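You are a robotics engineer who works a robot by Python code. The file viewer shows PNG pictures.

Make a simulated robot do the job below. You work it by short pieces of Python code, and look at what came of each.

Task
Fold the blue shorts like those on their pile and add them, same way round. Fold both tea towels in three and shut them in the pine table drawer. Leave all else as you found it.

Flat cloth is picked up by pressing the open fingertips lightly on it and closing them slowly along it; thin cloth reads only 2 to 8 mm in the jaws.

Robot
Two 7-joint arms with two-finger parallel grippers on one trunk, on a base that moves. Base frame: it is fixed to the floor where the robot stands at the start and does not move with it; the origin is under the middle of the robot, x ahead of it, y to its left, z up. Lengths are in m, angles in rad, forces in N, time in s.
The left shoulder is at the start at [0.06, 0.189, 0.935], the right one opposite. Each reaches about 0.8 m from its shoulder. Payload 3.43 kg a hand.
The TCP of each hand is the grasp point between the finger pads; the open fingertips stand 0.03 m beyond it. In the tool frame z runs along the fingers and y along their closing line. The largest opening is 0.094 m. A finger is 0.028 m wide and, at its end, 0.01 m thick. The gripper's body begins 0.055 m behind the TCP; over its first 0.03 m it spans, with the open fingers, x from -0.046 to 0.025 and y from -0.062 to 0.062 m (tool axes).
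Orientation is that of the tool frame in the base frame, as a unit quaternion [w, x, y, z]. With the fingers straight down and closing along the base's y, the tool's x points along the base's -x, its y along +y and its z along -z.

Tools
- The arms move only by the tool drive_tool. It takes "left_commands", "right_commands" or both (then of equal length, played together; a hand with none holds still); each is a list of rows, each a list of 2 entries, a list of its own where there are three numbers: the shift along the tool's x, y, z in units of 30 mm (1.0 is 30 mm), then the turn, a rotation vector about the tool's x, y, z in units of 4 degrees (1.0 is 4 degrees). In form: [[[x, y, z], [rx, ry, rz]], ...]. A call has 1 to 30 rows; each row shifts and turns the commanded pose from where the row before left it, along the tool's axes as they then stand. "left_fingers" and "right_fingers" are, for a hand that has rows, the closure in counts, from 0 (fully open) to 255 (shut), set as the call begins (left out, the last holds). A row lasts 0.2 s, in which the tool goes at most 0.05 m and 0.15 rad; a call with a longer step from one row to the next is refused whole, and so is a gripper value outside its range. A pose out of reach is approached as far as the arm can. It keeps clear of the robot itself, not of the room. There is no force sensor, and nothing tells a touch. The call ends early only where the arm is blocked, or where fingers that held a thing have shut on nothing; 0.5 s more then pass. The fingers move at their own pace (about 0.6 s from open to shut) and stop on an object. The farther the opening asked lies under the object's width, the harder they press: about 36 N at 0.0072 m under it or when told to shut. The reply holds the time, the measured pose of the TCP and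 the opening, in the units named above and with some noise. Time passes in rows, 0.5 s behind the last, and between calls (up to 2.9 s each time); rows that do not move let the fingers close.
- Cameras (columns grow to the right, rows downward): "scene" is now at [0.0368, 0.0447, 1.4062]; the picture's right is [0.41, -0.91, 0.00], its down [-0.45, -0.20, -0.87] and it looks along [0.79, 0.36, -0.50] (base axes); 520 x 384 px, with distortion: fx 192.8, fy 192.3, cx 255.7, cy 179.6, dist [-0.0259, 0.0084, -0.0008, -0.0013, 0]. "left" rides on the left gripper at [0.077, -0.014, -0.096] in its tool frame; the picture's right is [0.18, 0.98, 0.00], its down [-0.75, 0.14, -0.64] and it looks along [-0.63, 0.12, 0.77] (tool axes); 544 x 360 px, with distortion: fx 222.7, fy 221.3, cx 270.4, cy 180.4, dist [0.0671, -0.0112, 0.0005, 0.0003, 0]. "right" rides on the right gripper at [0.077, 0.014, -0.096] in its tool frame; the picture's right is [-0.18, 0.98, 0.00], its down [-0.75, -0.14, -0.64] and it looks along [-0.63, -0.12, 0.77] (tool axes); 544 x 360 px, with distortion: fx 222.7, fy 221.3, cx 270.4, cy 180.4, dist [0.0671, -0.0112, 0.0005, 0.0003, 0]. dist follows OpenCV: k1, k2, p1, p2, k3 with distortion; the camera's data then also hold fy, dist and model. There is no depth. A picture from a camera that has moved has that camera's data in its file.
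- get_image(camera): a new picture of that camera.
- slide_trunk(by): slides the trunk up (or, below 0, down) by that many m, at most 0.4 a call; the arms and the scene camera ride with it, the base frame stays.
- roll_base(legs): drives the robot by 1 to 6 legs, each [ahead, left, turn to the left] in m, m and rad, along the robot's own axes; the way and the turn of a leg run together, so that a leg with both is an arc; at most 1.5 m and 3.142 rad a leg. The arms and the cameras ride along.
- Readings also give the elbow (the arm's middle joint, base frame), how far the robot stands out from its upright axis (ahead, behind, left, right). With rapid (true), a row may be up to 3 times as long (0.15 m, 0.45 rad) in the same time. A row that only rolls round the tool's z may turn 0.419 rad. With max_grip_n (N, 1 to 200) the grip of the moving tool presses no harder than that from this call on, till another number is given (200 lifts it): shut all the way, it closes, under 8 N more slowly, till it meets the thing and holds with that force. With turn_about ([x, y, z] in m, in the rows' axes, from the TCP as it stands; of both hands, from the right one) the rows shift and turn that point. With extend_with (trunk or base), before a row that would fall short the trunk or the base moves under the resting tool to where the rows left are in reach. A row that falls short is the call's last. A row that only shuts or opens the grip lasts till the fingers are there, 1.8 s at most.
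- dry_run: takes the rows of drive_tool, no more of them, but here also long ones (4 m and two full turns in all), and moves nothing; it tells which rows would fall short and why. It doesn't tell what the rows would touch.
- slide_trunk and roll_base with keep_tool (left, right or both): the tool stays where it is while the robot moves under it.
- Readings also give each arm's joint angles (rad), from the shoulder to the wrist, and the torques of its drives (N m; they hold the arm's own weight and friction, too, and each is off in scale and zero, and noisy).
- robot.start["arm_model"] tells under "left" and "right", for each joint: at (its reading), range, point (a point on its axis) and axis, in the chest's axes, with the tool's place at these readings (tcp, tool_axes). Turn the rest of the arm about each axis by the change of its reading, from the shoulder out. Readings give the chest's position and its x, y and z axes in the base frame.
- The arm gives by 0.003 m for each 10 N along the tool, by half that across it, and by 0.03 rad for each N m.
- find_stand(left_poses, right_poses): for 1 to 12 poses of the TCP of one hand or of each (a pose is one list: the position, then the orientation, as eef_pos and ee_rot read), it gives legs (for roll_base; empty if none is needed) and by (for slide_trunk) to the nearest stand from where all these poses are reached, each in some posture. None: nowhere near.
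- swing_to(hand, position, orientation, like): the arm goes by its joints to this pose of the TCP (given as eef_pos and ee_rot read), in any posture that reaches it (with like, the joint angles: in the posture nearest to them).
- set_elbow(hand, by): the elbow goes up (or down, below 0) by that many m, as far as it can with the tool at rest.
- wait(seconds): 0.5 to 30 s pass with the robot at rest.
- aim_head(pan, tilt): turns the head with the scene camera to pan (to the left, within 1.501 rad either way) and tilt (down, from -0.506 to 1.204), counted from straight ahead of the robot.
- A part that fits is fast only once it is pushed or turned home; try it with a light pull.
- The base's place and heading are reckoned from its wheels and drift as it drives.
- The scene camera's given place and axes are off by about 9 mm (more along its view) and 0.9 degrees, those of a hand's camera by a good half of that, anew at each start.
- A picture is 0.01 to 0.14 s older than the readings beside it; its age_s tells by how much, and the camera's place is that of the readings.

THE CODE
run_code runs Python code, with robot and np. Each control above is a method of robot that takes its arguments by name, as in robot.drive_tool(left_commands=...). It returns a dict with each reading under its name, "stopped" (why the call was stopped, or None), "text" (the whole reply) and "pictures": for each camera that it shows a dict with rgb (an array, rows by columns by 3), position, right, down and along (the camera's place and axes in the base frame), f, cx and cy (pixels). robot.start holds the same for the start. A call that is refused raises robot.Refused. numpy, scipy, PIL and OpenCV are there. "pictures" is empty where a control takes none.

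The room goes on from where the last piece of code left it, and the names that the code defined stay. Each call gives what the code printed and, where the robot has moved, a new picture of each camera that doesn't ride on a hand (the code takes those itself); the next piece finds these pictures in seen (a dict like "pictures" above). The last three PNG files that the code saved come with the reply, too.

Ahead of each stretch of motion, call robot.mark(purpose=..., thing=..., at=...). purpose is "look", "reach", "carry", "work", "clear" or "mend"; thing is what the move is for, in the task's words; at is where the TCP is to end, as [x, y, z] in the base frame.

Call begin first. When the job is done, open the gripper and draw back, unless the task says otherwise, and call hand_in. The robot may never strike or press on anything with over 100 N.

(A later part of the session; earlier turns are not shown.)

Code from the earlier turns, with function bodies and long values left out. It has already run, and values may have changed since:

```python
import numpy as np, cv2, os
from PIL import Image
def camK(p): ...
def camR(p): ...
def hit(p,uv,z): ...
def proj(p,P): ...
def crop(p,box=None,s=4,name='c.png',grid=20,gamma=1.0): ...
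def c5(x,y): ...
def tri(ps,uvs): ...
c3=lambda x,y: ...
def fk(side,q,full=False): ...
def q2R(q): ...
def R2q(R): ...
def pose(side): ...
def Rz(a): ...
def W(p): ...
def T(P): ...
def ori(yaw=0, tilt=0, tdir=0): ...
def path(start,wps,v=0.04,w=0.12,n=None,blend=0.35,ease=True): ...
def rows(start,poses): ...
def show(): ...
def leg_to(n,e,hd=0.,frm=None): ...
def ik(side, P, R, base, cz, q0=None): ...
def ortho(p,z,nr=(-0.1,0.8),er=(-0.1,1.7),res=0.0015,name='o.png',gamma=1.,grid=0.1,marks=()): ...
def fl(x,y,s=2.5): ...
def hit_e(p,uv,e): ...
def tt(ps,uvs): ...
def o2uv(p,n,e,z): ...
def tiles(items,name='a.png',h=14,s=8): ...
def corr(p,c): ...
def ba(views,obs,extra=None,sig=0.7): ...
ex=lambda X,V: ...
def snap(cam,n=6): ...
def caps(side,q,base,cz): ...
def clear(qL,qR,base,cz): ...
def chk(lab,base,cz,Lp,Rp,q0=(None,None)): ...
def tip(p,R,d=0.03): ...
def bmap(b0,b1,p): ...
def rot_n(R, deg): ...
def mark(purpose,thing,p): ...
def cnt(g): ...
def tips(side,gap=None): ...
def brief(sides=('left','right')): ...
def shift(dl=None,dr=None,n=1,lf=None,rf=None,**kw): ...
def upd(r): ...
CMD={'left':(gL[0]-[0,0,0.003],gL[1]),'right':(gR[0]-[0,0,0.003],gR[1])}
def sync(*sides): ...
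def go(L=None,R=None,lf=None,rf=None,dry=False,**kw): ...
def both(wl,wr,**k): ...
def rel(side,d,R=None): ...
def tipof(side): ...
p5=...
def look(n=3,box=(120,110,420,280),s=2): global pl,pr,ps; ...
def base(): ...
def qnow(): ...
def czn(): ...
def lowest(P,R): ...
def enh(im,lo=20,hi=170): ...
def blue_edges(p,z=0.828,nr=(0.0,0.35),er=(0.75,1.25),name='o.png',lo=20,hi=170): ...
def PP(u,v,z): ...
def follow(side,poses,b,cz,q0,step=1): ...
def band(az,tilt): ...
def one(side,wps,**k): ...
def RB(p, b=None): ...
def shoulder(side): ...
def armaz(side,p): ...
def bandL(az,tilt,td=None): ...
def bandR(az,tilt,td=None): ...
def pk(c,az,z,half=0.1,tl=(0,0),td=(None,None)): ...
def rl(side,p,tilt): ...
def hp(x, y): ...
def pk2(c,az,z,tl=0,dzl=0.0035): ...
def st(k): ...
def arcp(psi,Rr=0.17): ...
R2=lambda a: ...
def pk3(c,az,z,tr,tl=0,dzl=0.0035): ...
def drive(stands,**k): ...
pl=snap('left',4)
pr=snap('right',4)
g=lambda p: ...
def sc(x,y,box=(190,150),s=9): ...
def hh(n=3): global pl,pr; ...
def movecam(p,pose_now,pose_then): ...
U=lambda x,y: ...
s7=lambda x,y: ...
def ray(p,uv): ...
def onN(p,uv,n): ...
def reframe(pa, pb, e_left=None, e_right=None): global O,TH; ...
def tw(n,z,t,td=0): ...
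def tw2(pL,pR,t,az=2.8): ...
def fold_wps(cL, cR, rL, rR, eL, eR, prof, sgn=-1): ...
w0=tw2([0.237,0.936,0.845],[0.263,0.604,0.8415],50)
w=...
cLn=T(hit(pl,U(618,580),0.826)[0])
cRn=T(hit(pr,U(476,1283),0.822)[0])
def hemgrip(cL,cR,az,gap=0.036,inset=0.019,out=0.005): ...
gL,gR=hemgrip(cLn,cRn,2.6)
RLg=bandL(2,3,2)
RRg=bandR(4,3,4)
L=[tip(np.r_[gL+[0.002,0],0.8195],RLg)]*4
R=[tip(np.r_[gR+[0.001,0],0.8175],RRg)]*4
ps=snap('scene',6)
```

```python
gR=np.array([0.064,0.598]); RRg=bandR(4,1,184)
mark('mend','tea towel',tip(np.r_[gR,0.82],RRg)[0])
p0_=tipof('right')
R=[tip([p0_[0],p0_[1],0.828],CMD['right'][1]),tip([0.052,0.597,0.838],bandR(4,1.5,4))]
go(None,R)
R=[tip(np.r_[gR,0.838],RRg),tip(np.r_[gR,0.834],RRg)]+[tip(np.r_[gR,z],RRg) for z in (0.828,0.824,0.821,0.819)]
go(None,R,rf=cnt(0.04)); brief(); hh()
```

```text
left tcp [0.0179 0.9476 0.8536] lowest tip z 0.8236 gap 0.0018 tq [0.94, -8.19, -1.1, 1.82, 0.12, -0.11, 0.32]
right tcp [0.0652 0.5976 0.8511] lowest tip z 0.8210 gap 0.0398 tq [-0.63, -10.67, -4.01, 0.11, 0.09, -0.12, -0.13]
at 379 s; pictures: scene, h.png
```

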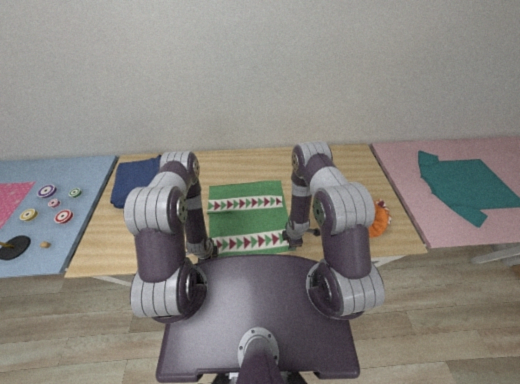

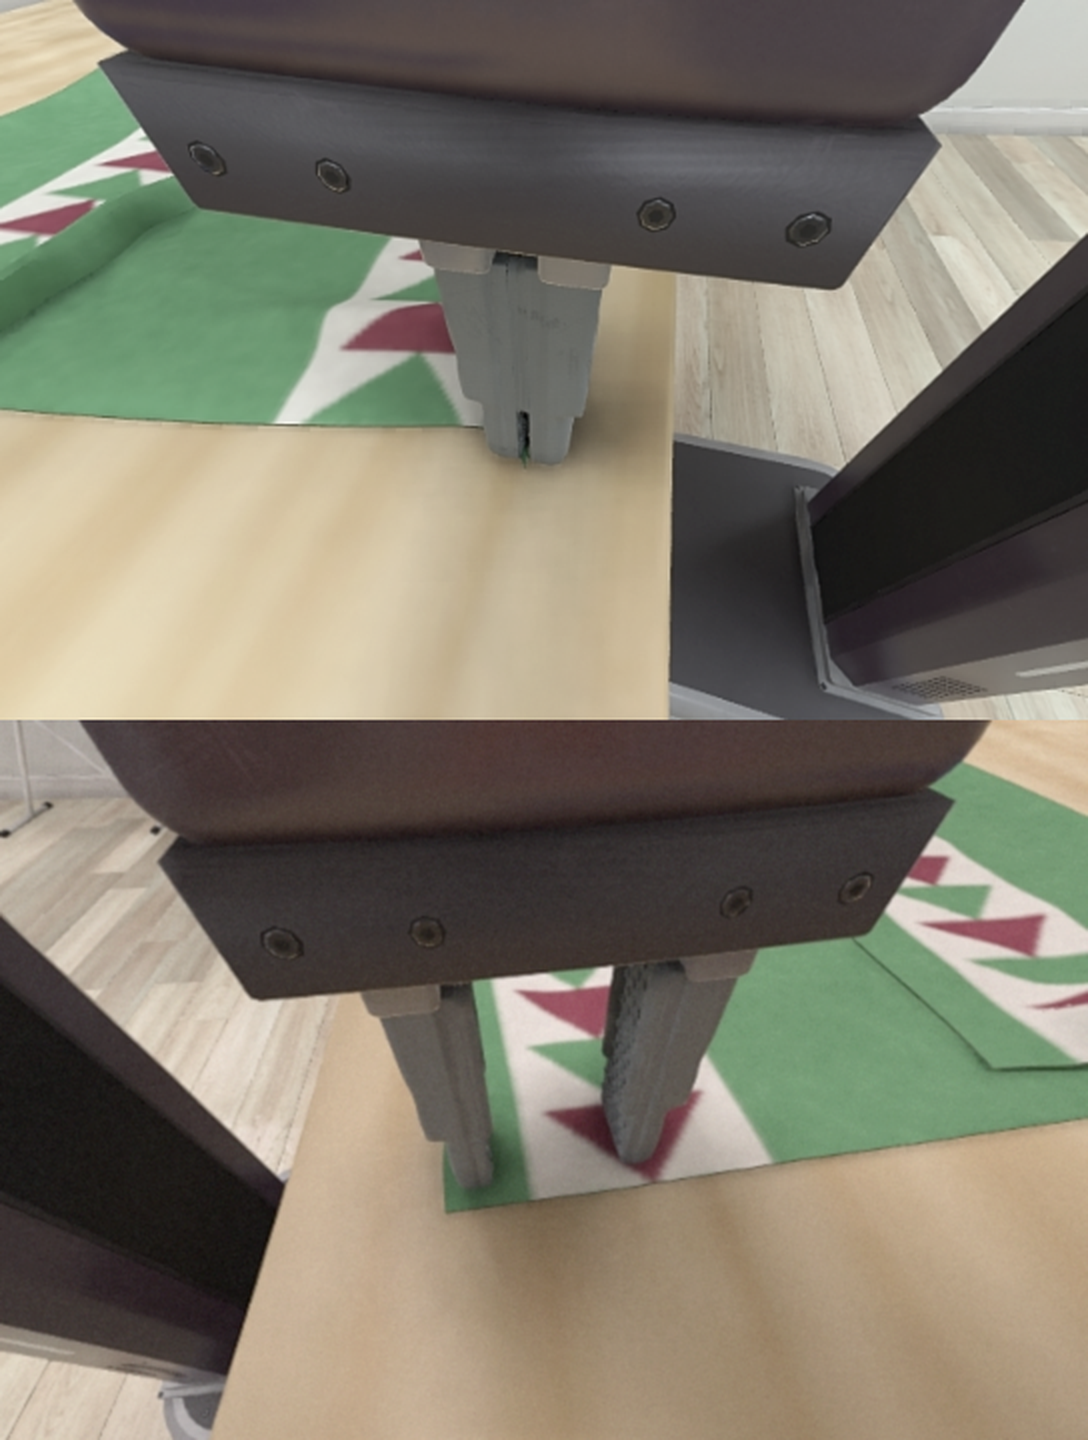

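```python
go(None,[CMD['right']]*4,rf=255,max_grip_n=7.8); brief()
go(None,[CMD['right']]*2,rf=255,max_grip_n=32); brief(); hh()
```

```text
left tcp [0.018  0.9476 0.8535] lowest tip z 0.8235 gap 0.0018 tq [0.49, -8.88, -1.26, 1.7, 0.11, -0.15, 0.28]
right tcp [0.0657 0.5984 0.8509] lowest tip z 0.8208 gap 0.0028 tq [-0.24, -10.2, -3.42, 0.73, -0.04, 0.1, -0.11]
left tcp [0.018  0.9477 0.8535] lowest tip z 0.8234 gap 0.0018 tq [0.98, -9.22, -1.49, 1.88, 0.14, -0.16, 0.3]
right tcp [0.0656 0.5978 0.851 ] lowest tip z 0.8210 gap 0.0024 tq [-0.06, -11.05, -3.64, 1.1, 0.2, 0.15, -0.11]
at 383 s; pictures: scene, h.png
```

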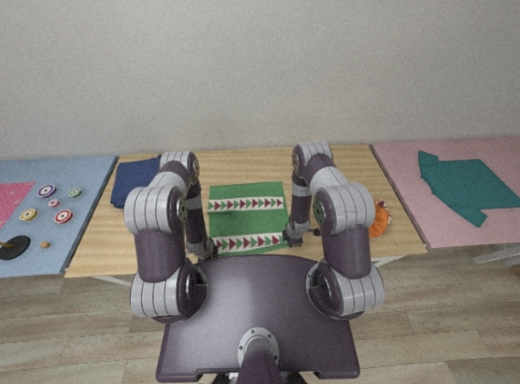

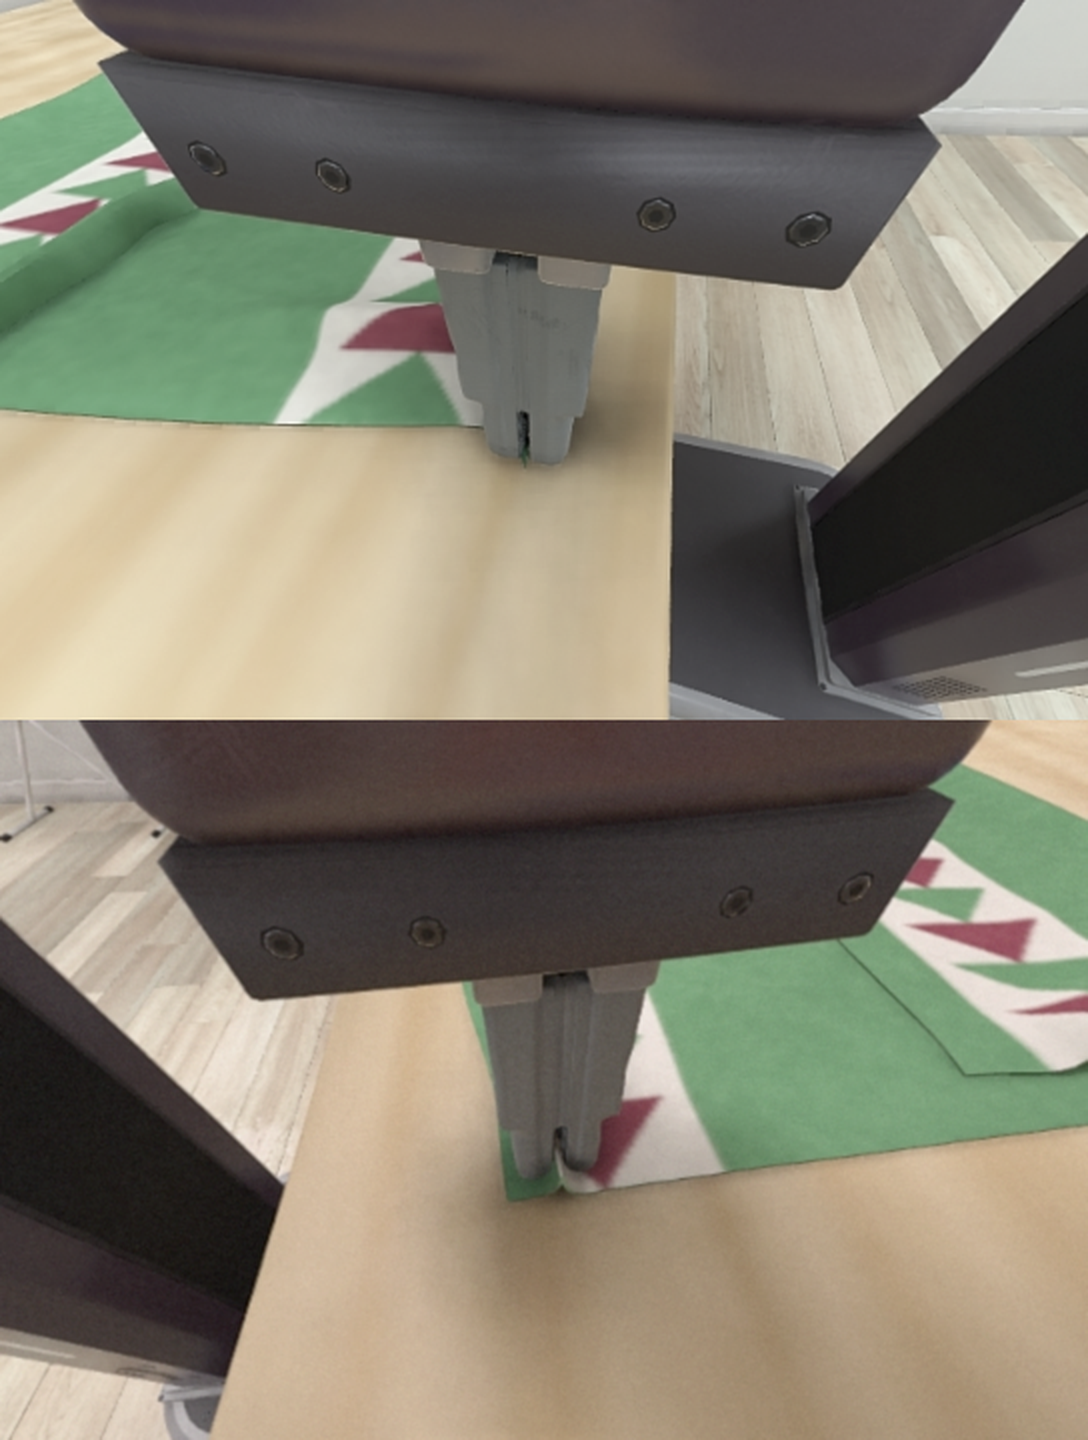

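```python
ps=snap('scene',6); ortho(ps,0.824,(-0.1,0.5),(0.45,1.15),0.0008,'o0.png',0.9,0.05)
sL,sR=tipof('left'),tipof('right'); fL=np.array([0.372,0.973]); fR=np.array([0.355,0.615])
prof=[(0.015,0.02),(0.12,0.075),(0.32,0.135),(0.52,0.145),(0.72,0.10),(0.9,0.045),(1.0,0.012)]
w=[tw2(np.r_[sL[:2]+(fL-sL[:2])*f,0.8255+h],np.r_[sR[:2]+(fR-sR[:2])*f,0.822+h*0.9],0) for f,h in prof]
L,R=both([a[0] for a in w],[a[1] for a in w],v=0.027,w=0.1)
assert go(L,R,dry=True)
mark('work','tea towel',R[-1][0])
print(go(L,R),len(L)); brief()
hh(); ps=snap('scene',6); ortho(ps,0.824,(-0.1,0.5),(0.45,1.15),0.0008,'o.png',0.9,0.05);
```

```text
True 20
left tcp [0.3718 0.9732 0.8675] lowest tip z 0.8375 gap 0.0018 tq [1.21, -17.48, -8.54, -4.25, -0.15, -0.19, 0.33]
right tcp [0.3557 0.616  0.865 ] lowest tip z 0.8350 gap 0.0024 tq [-0.07, -17.98, -9.24, -3.84, -0.14, 0.14, -0.05]
at 388 s; pictures: scene, o0.png, h.png, o.png
```

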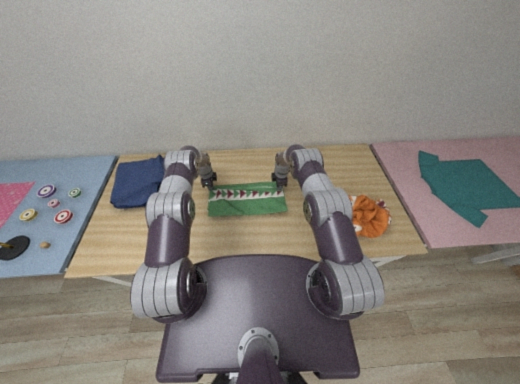

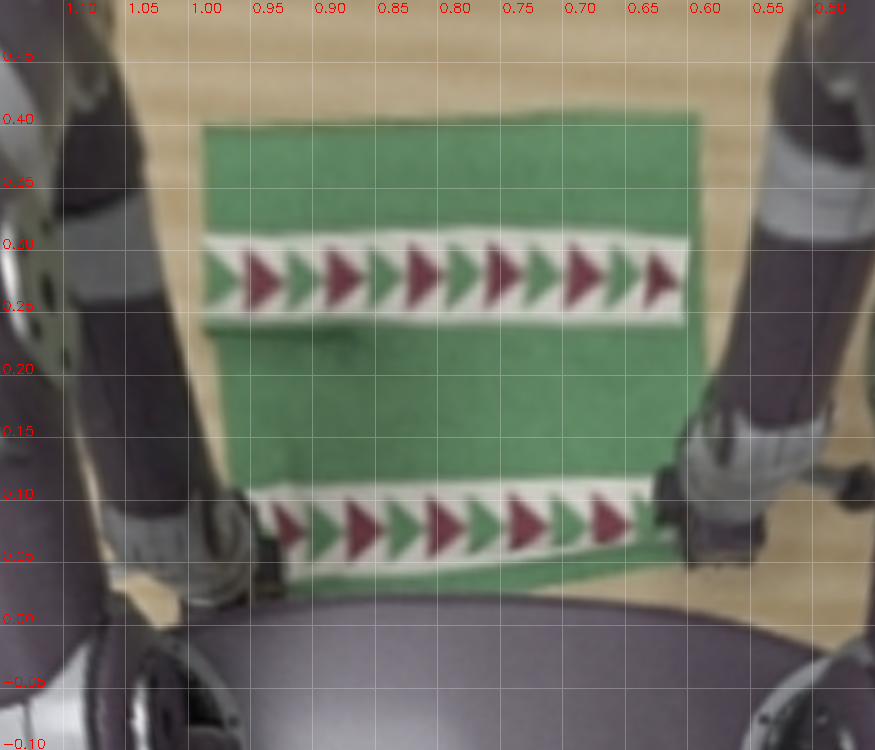

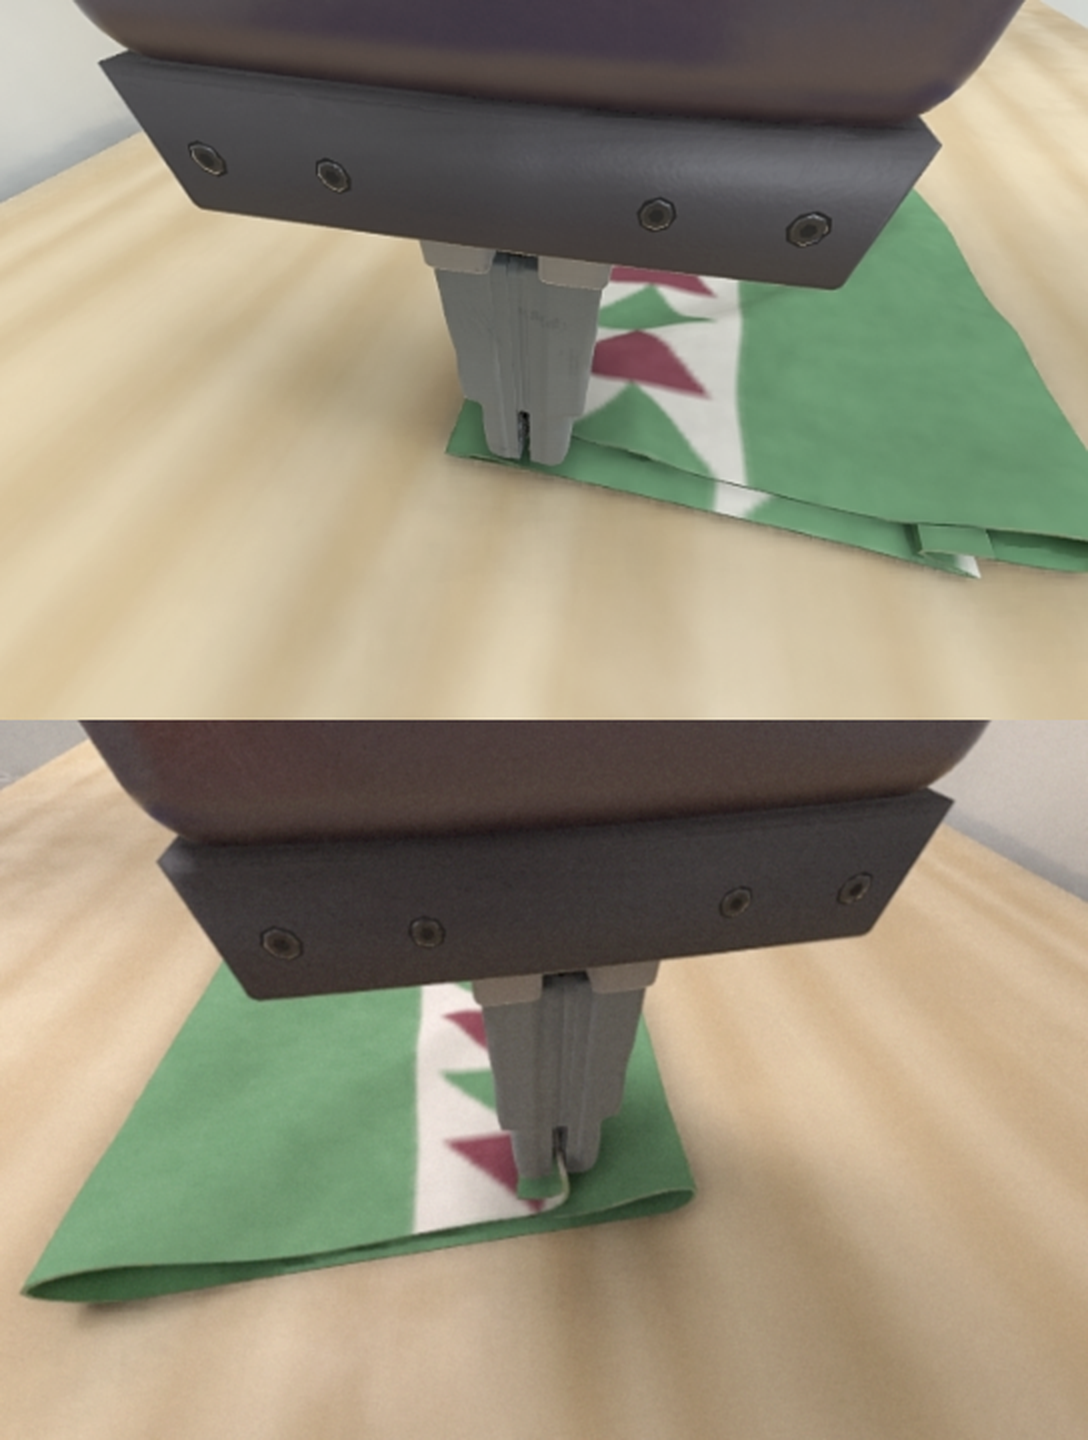

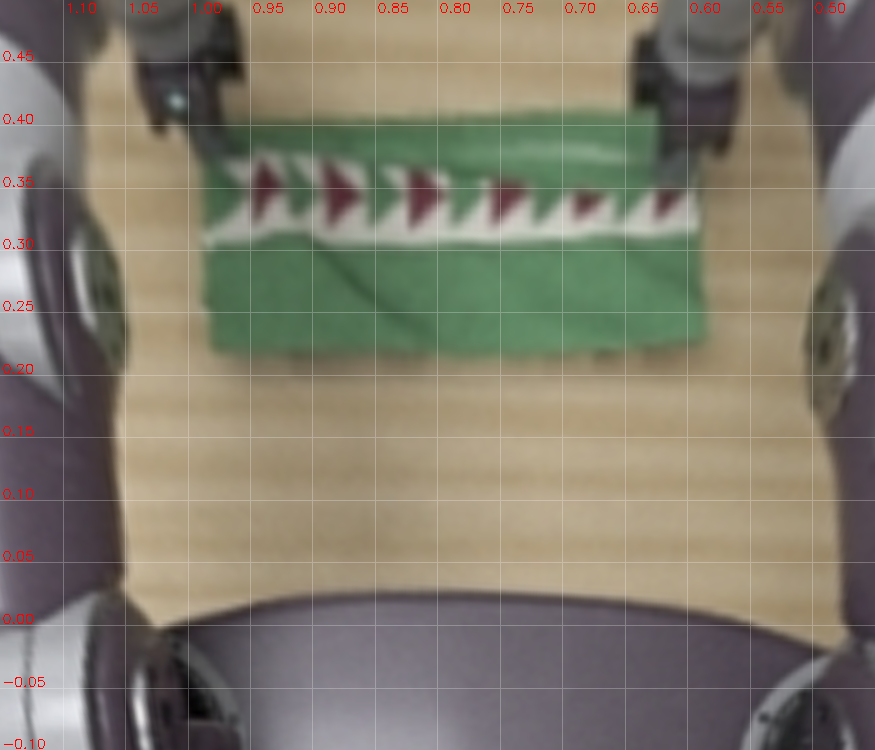

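```python
w=tw2([0.370,0.973,0.835],[0.352,0.616,0.8315],0)
mark('clear','tea towel',W([0.41,0.617,0.9]))
go([w[0]]*2,[w[1]]*2,lf=cnt(0.04),rf=cnt(0.04))
w=[tw2([0.40,0.973,0.835],[0.395,0.617,0.831],4),tw2([0.418,0.973,0.842],[0.423,0.618,0.838],8),tw2([0.42,0.973,0.885],[0.428,0.615,0.882],10)]
L,R=both([a[0] for a in w],[a[1] for a in w],v=0.018,w=0.1)
assert go(L,R,dry=True)
go(L,R); brief()
hh(); ps=snap('scene',6); ortho(ps,0.824,(-0.1,0.5),(0.45,1.15),0.0008,'o.png',0.9,0.05);
```

```text
left tcp [0.4145 0.9729 0.9144] lowest tip z 0.8813 gap 0.0398 tq [1.14, -18.07, -9.12, -4.27, 0.03, -0.39, 0.25]
right tcp [0.4217 0.6148 0.9129] lowest tip z 0.8798 gap 0.0404 tq [-0.14, -20.35, -11.05, -5.41, 0.02, -0.22, -0.05]
at 391 s; pictures: scene, h.png, o.png
```

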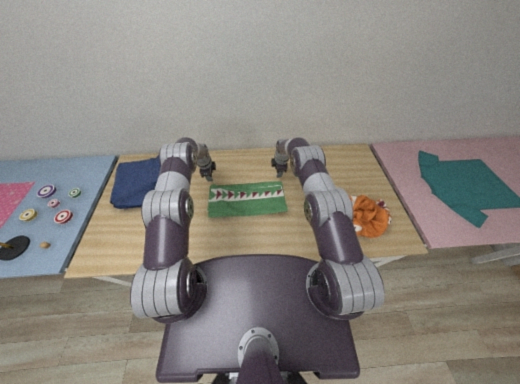

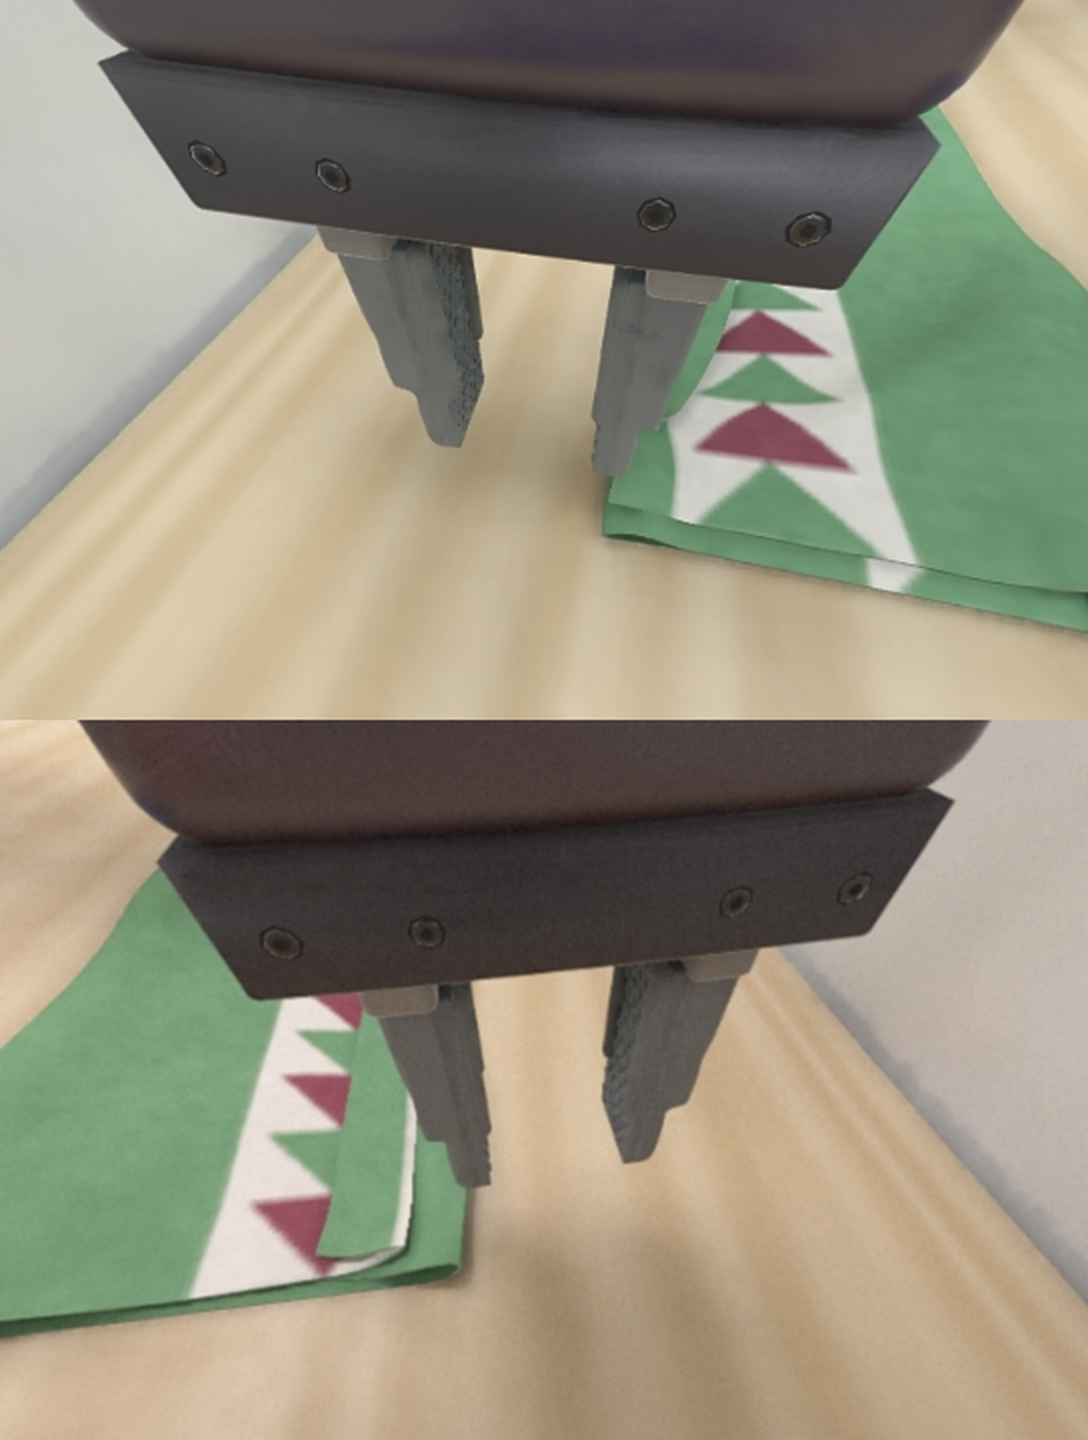

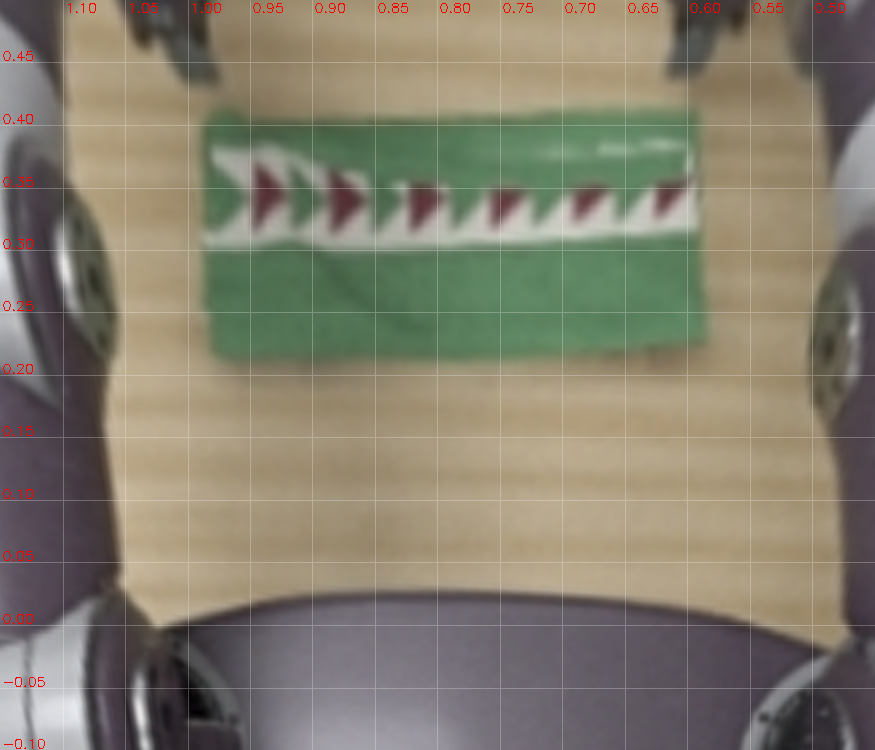

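```python
ps=snap('scene',10); crop(ps,(335,180,410,250),14,'a.png',gamma=1.0)
ortho(ps,0.835,(-0.1,0.45),(-0.05,0.55),0.0007,'o.png',1.0,0.05)
crop(p5,(330,170,420,270),11,'b.png')
```

```text
at 391 s; pictures: a.png, o.png, b.png
```

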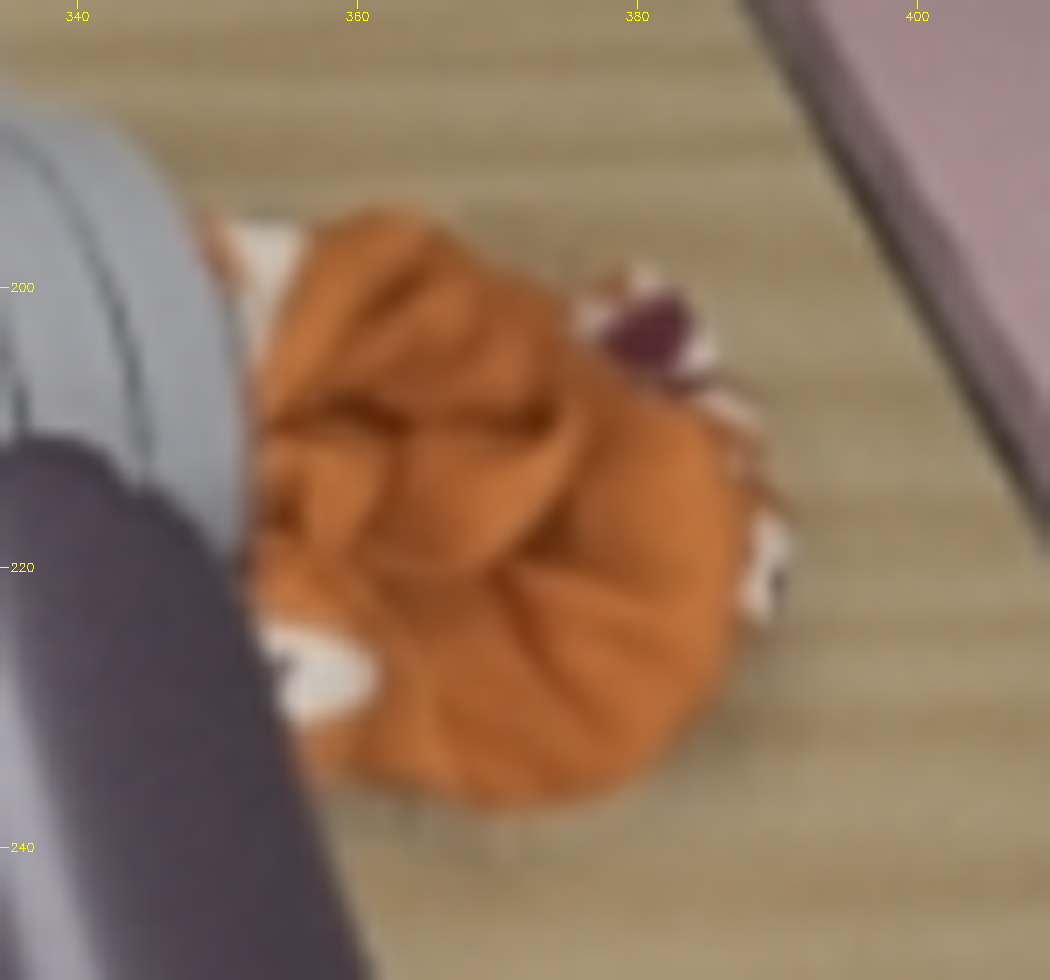

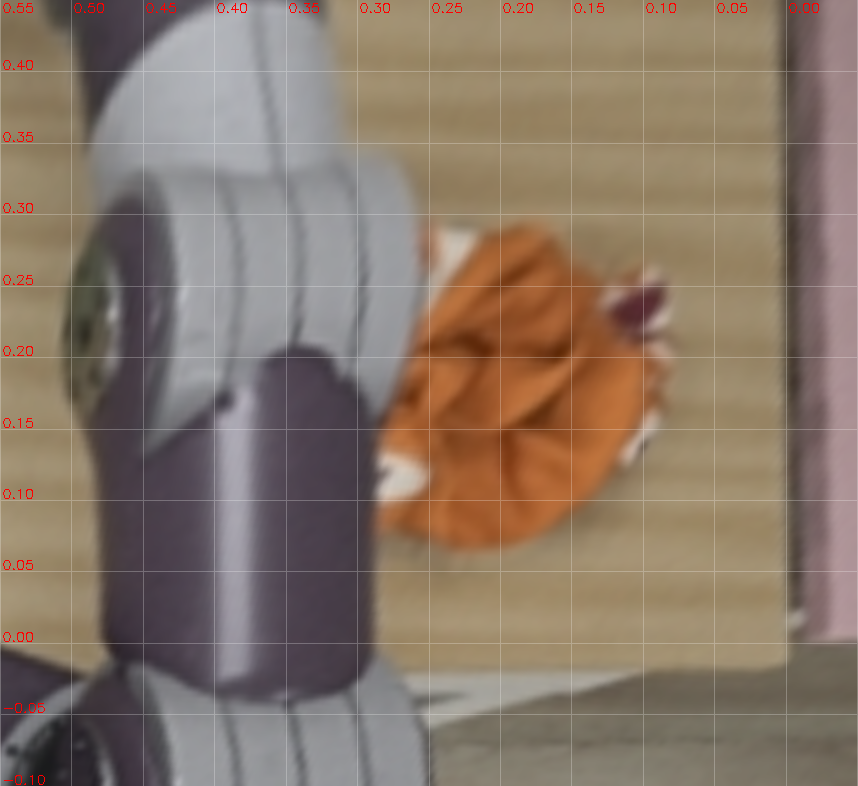

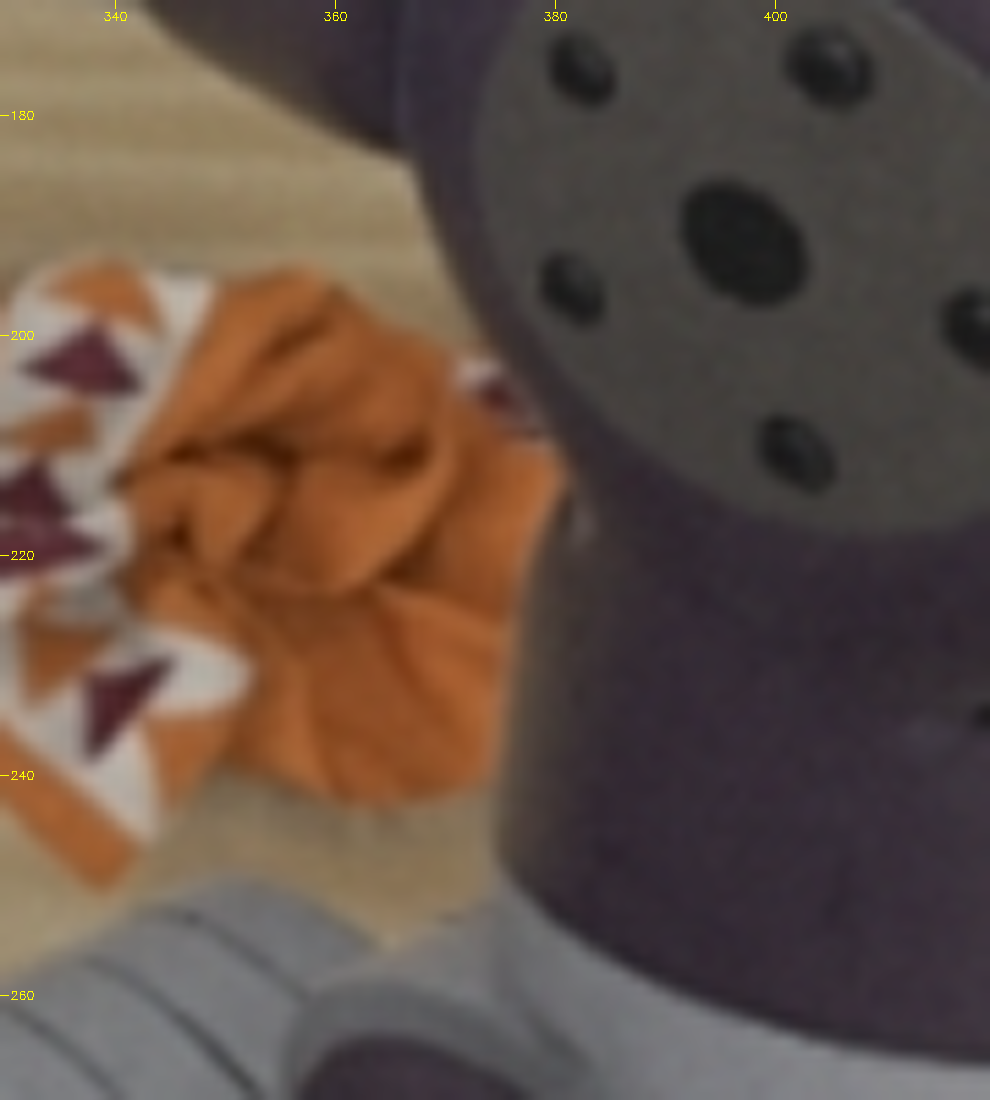

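```python
def relpose(ps_,b_then,b_now=None):
    # the pose that, ridden from the present stand to b_then, becomes ps_
    b_now=b_now or base(); P,R_=ps_; A=Rz(np.radians(b_now[2]-b_then[2]))
    o1=W([b_then[0],b_then[1],0]); o0=W([b_now[0],b_now[1],0])
    return o0+A@(P-o1),A@R_
nb=(-0.22,0.56,-35.)
hL=tip([0.32,0.33,0.95],bandL(-100,0)); hR=tip([0.05,0.33,0.95],bandR(-55,0))
eL,eR=relpose(hL,nb),relpose(hR,nb)
chk('hover',nb,czn(),hL,hR,qnow())
L,R=both([tip(tipof('left')+[-0.015,-0.01,0.035],bandL(-15,6,0)),eL],[tip(tipof('right')+[-0.03,0.01,0.04],bandR(0,6,0)),eR],v=0.04,w=0.13)
ok=go(L,R,dry=True); print(ok,len(L))
if ok:
    mark('reach','tea towel',hL[0])
    go(L,R,lf=cnt(0.07),rf=cnt(0.07)); drive([nb]); brief(); hh(); ps=snap('scene',6)
```

```text
hover L err 0.000 0.00 [-0.13  1.11  0.09  1.15  0.    0.79 -2.58] R err 0.000 0.00 [-0.49  0.61  0.38  1.94 -0.    0.21 -0.73] clear (0.09, 0.125)
True 12
[[0.06, -0.19, -0.57]] [ -0.216   0.562 -34.596]
left tcp [0.3215 0.3337 0.98  ] lowest tip z 0.9498 gap 0.07 tq [0.21, -16.99, -8.92, -4.27, 0.14, -0.14, 0.2]
right tcp [0.0506 0.334  0.9802] lowest tip z 0.9498 gap 0.0704 tq [0.62, -12.42, -7.51, -2.14, -0.03, 0.01, -0.04]
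at 396 s; pictures: scene, h.png
```

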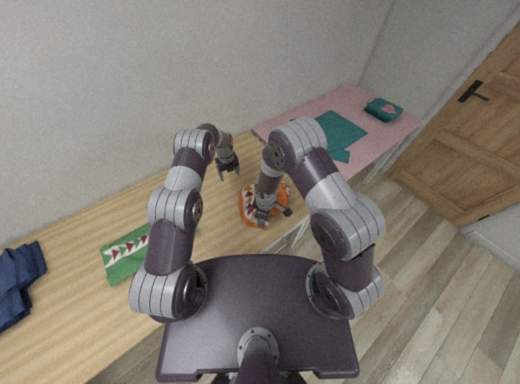

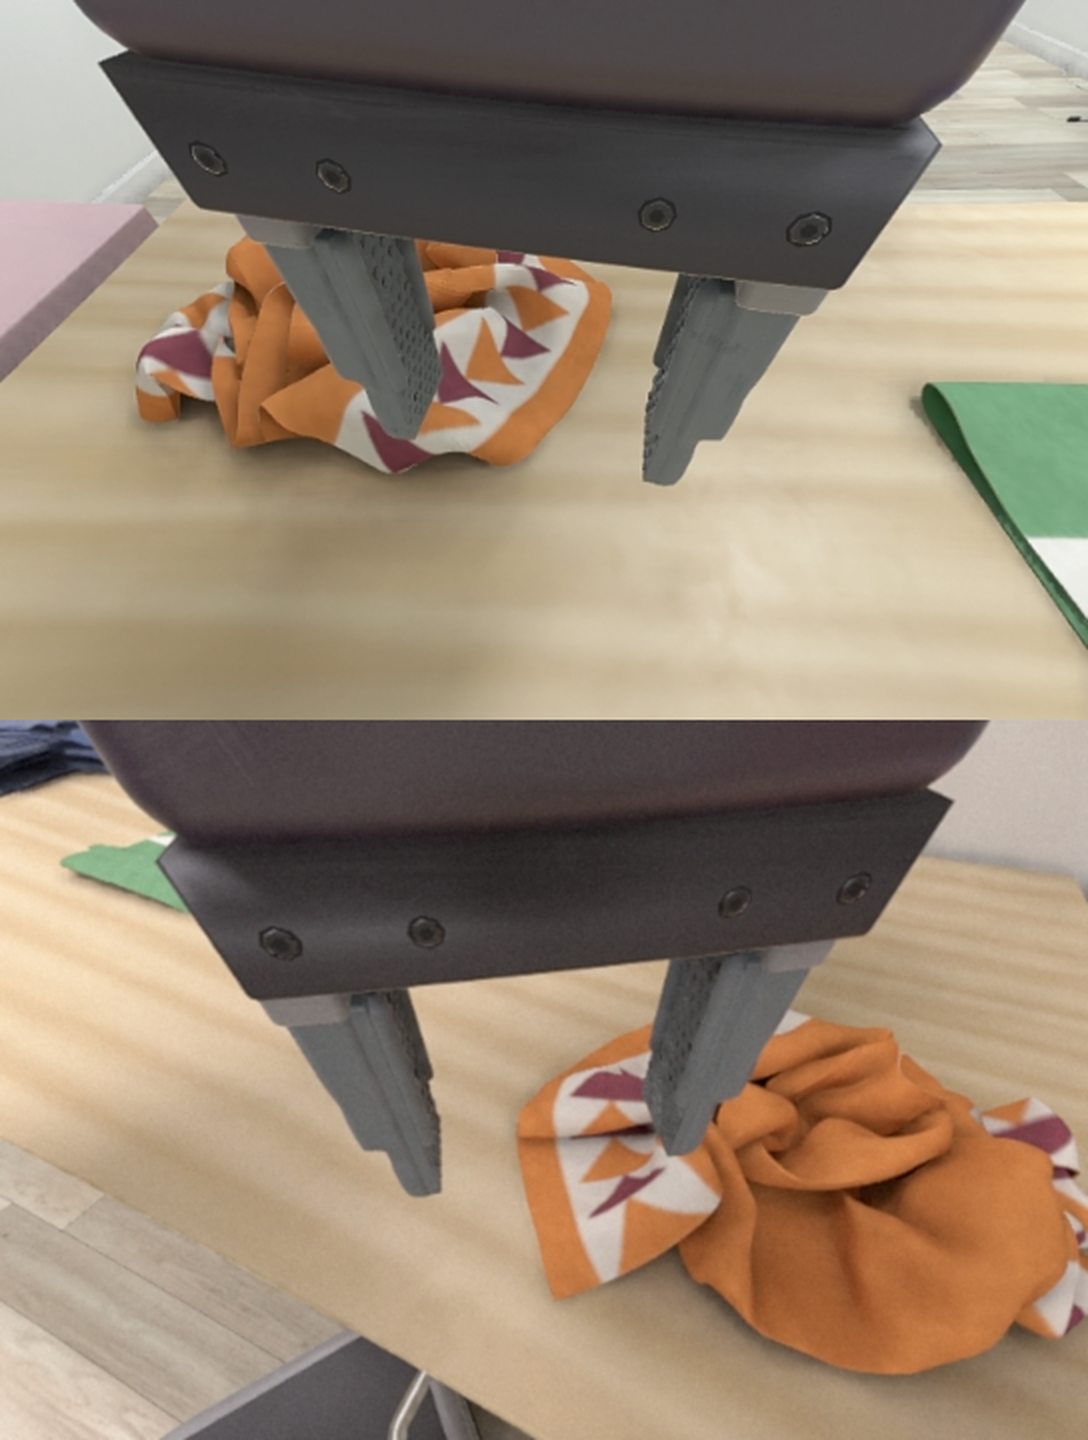

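```python
ims=[]
for p,z in ((pl,0.83),(pr,0.826)):
    ortho(p,z,(-0.05,0.38),(0.05,0.48),0.00055,'o.png',0.95,0.05); ims.append(np.array(Image.open('o.png')))
Image.fromarray(np.hstack(ims)).save('o.png')
crop(pl,(220,110,490,260),5,'a.png'); im=Image.open('a.png').rotate(180); im.save('a.png')
for nm,xy,z in (('tuck hem',(520,462),0.826),('tuck band',(395,473),0.826),('hem',(575,400),0.826),('hem2',(611,297),0.826),('corner',(555,1299),0.822),('hem r',(518,1140),0.822),('side r',(680,1245),0.822)):
    p,uv=hp(*xy); print(nm,T(hit(p,uv,z)[0]).round(3),T(hit(p,uv,z+0.01)[0]).round(3))
```

```text
tuck hem [0.266 0.32  0.826] [0.271 0.321 0.836]
tuck band [0.274 0.246 0.826] [0.279 0.25  0.836]
hem [0.219 0.355 0.826] [0.226 0.355 0.836]
hem2 [0.112 0.389 0.826] [0.124 0.387 0.836]
corner [0.04  0.32  0.822] [0.038 0.319 0.832]
hem r [0.117 0.382 0.822] [0.112 0.379 0.832]
side r [0.096 0.268 0.822] [0.091 0.269 0.832]
at 396 s; pictures: o.png, a.png
```

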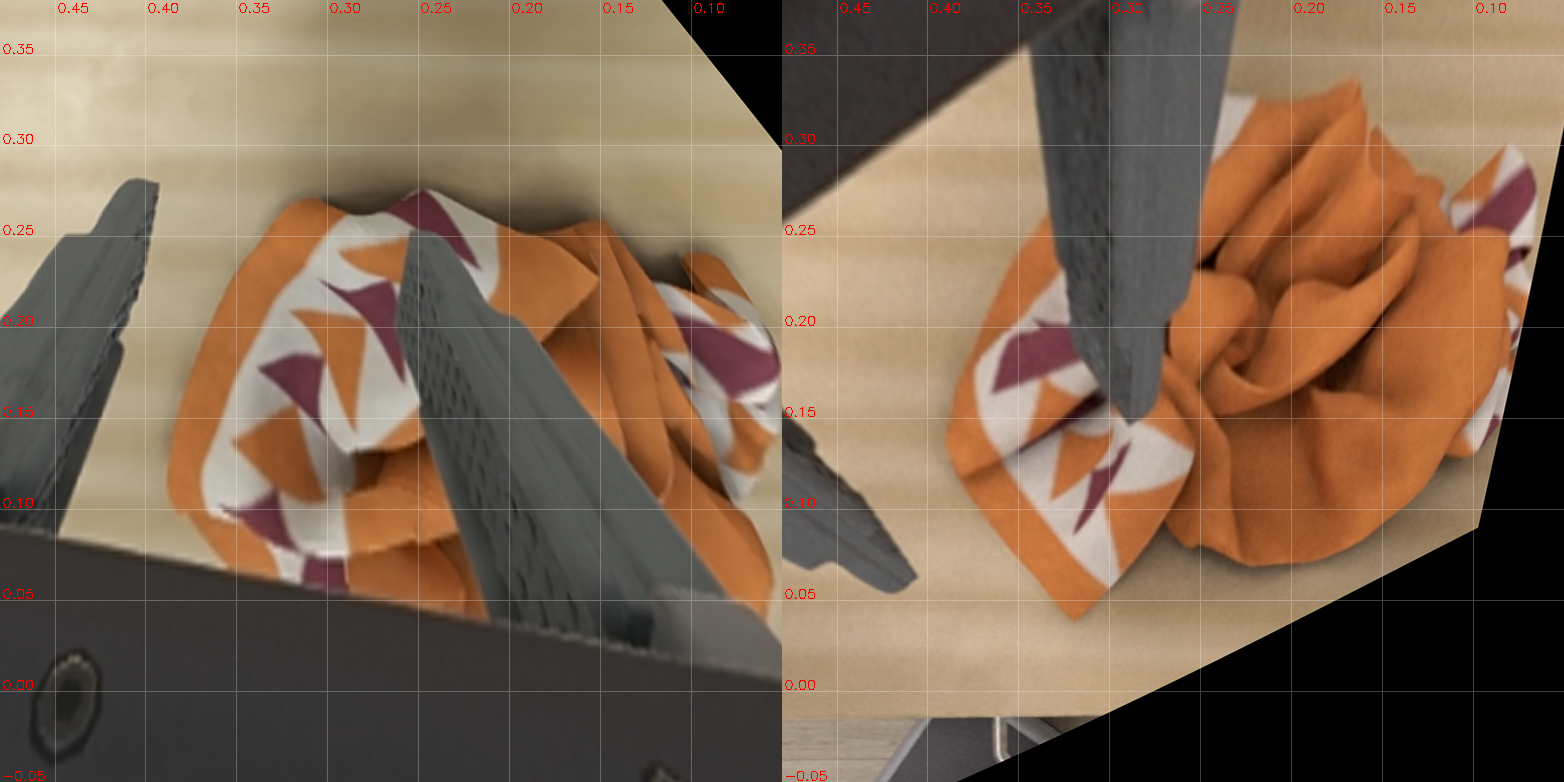

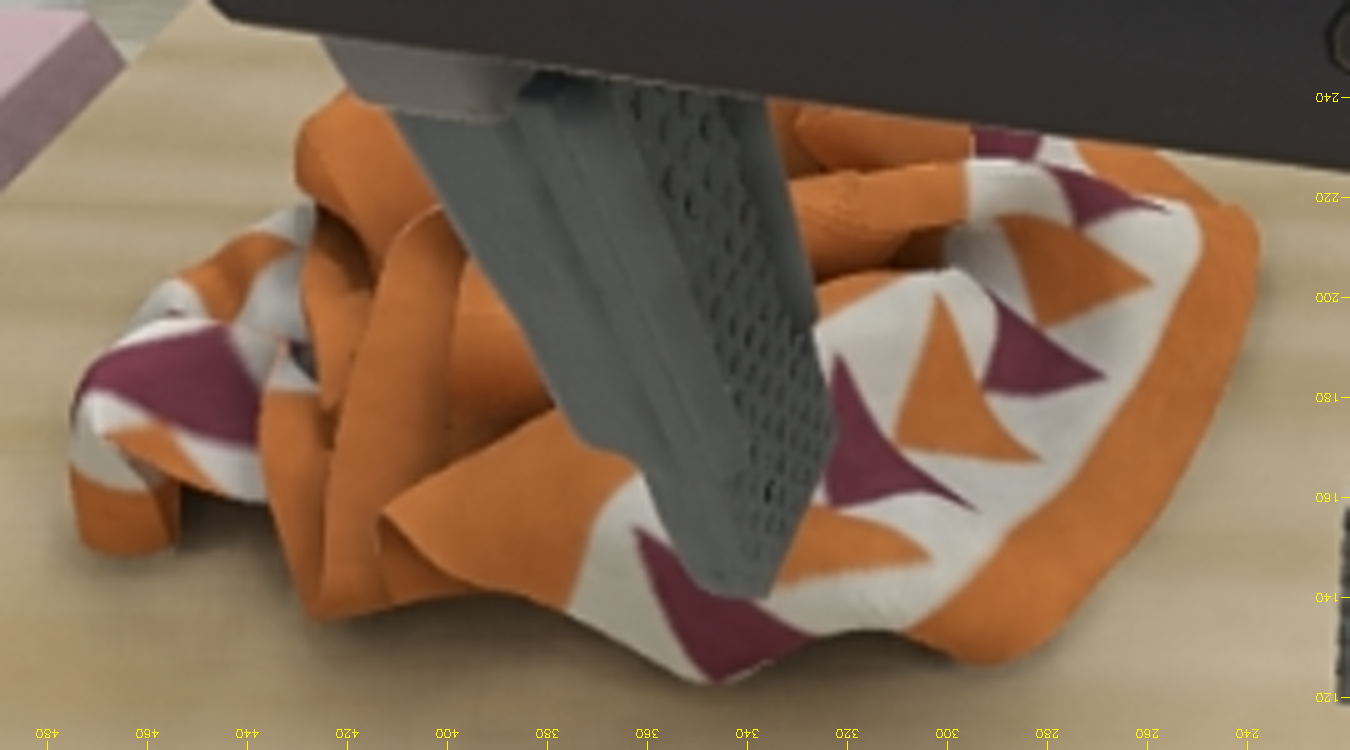

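```python
gL=np.array([0.226,0.333]); gR=np.array([0.0636,0.321]); RLg=bandL(-113,0); RRg=bandR(-51,0.7,129)
L,R=both([tip(np.r_[gL,0.895],RLg),tip(np.r_[gL,0.84],RLg)],[tip(np.r_[gR,0.885],RRg),tip(np.r_[gR,0.834],RRg)],v=0.025,w=0.12)
for dl,dr in ((0.007,0.006),(0.012,0.010),(0.015,0.013),(0.017,0.015)):
    L.append(tip(np.r_[gL,0.84-dl],RLg)); R.append(tip(np.r_[gR,0.834-dr],RRg))
assert go(L,R,dry=True)
mark('reach','tea towel',R[-1][0])
go(L,R,lf=cnt(0.046),rf=cnt(0.036)); brief(); hh()
```

```text
left off aim by [-0.0008 -0.0014  0.0032]
right off aim by [-0.0015 -0.001   0.003 ]
left tcp [0.2252 0.3316 0.8562] lowest tip z 0.8262 gap 0.046 tq [0.71, -12.35, -4.9, -2.1, 0.08, -0.59, 0.31]
right tcp [0.0624 0.3197 0.852 ] lowest tip z 0.8219 gap 0.036 tq [0.01, -11.89, -4.96, -1.26, 0.11, -0.02, -0.1]
at 400 s; pictures: scene, h.png
```

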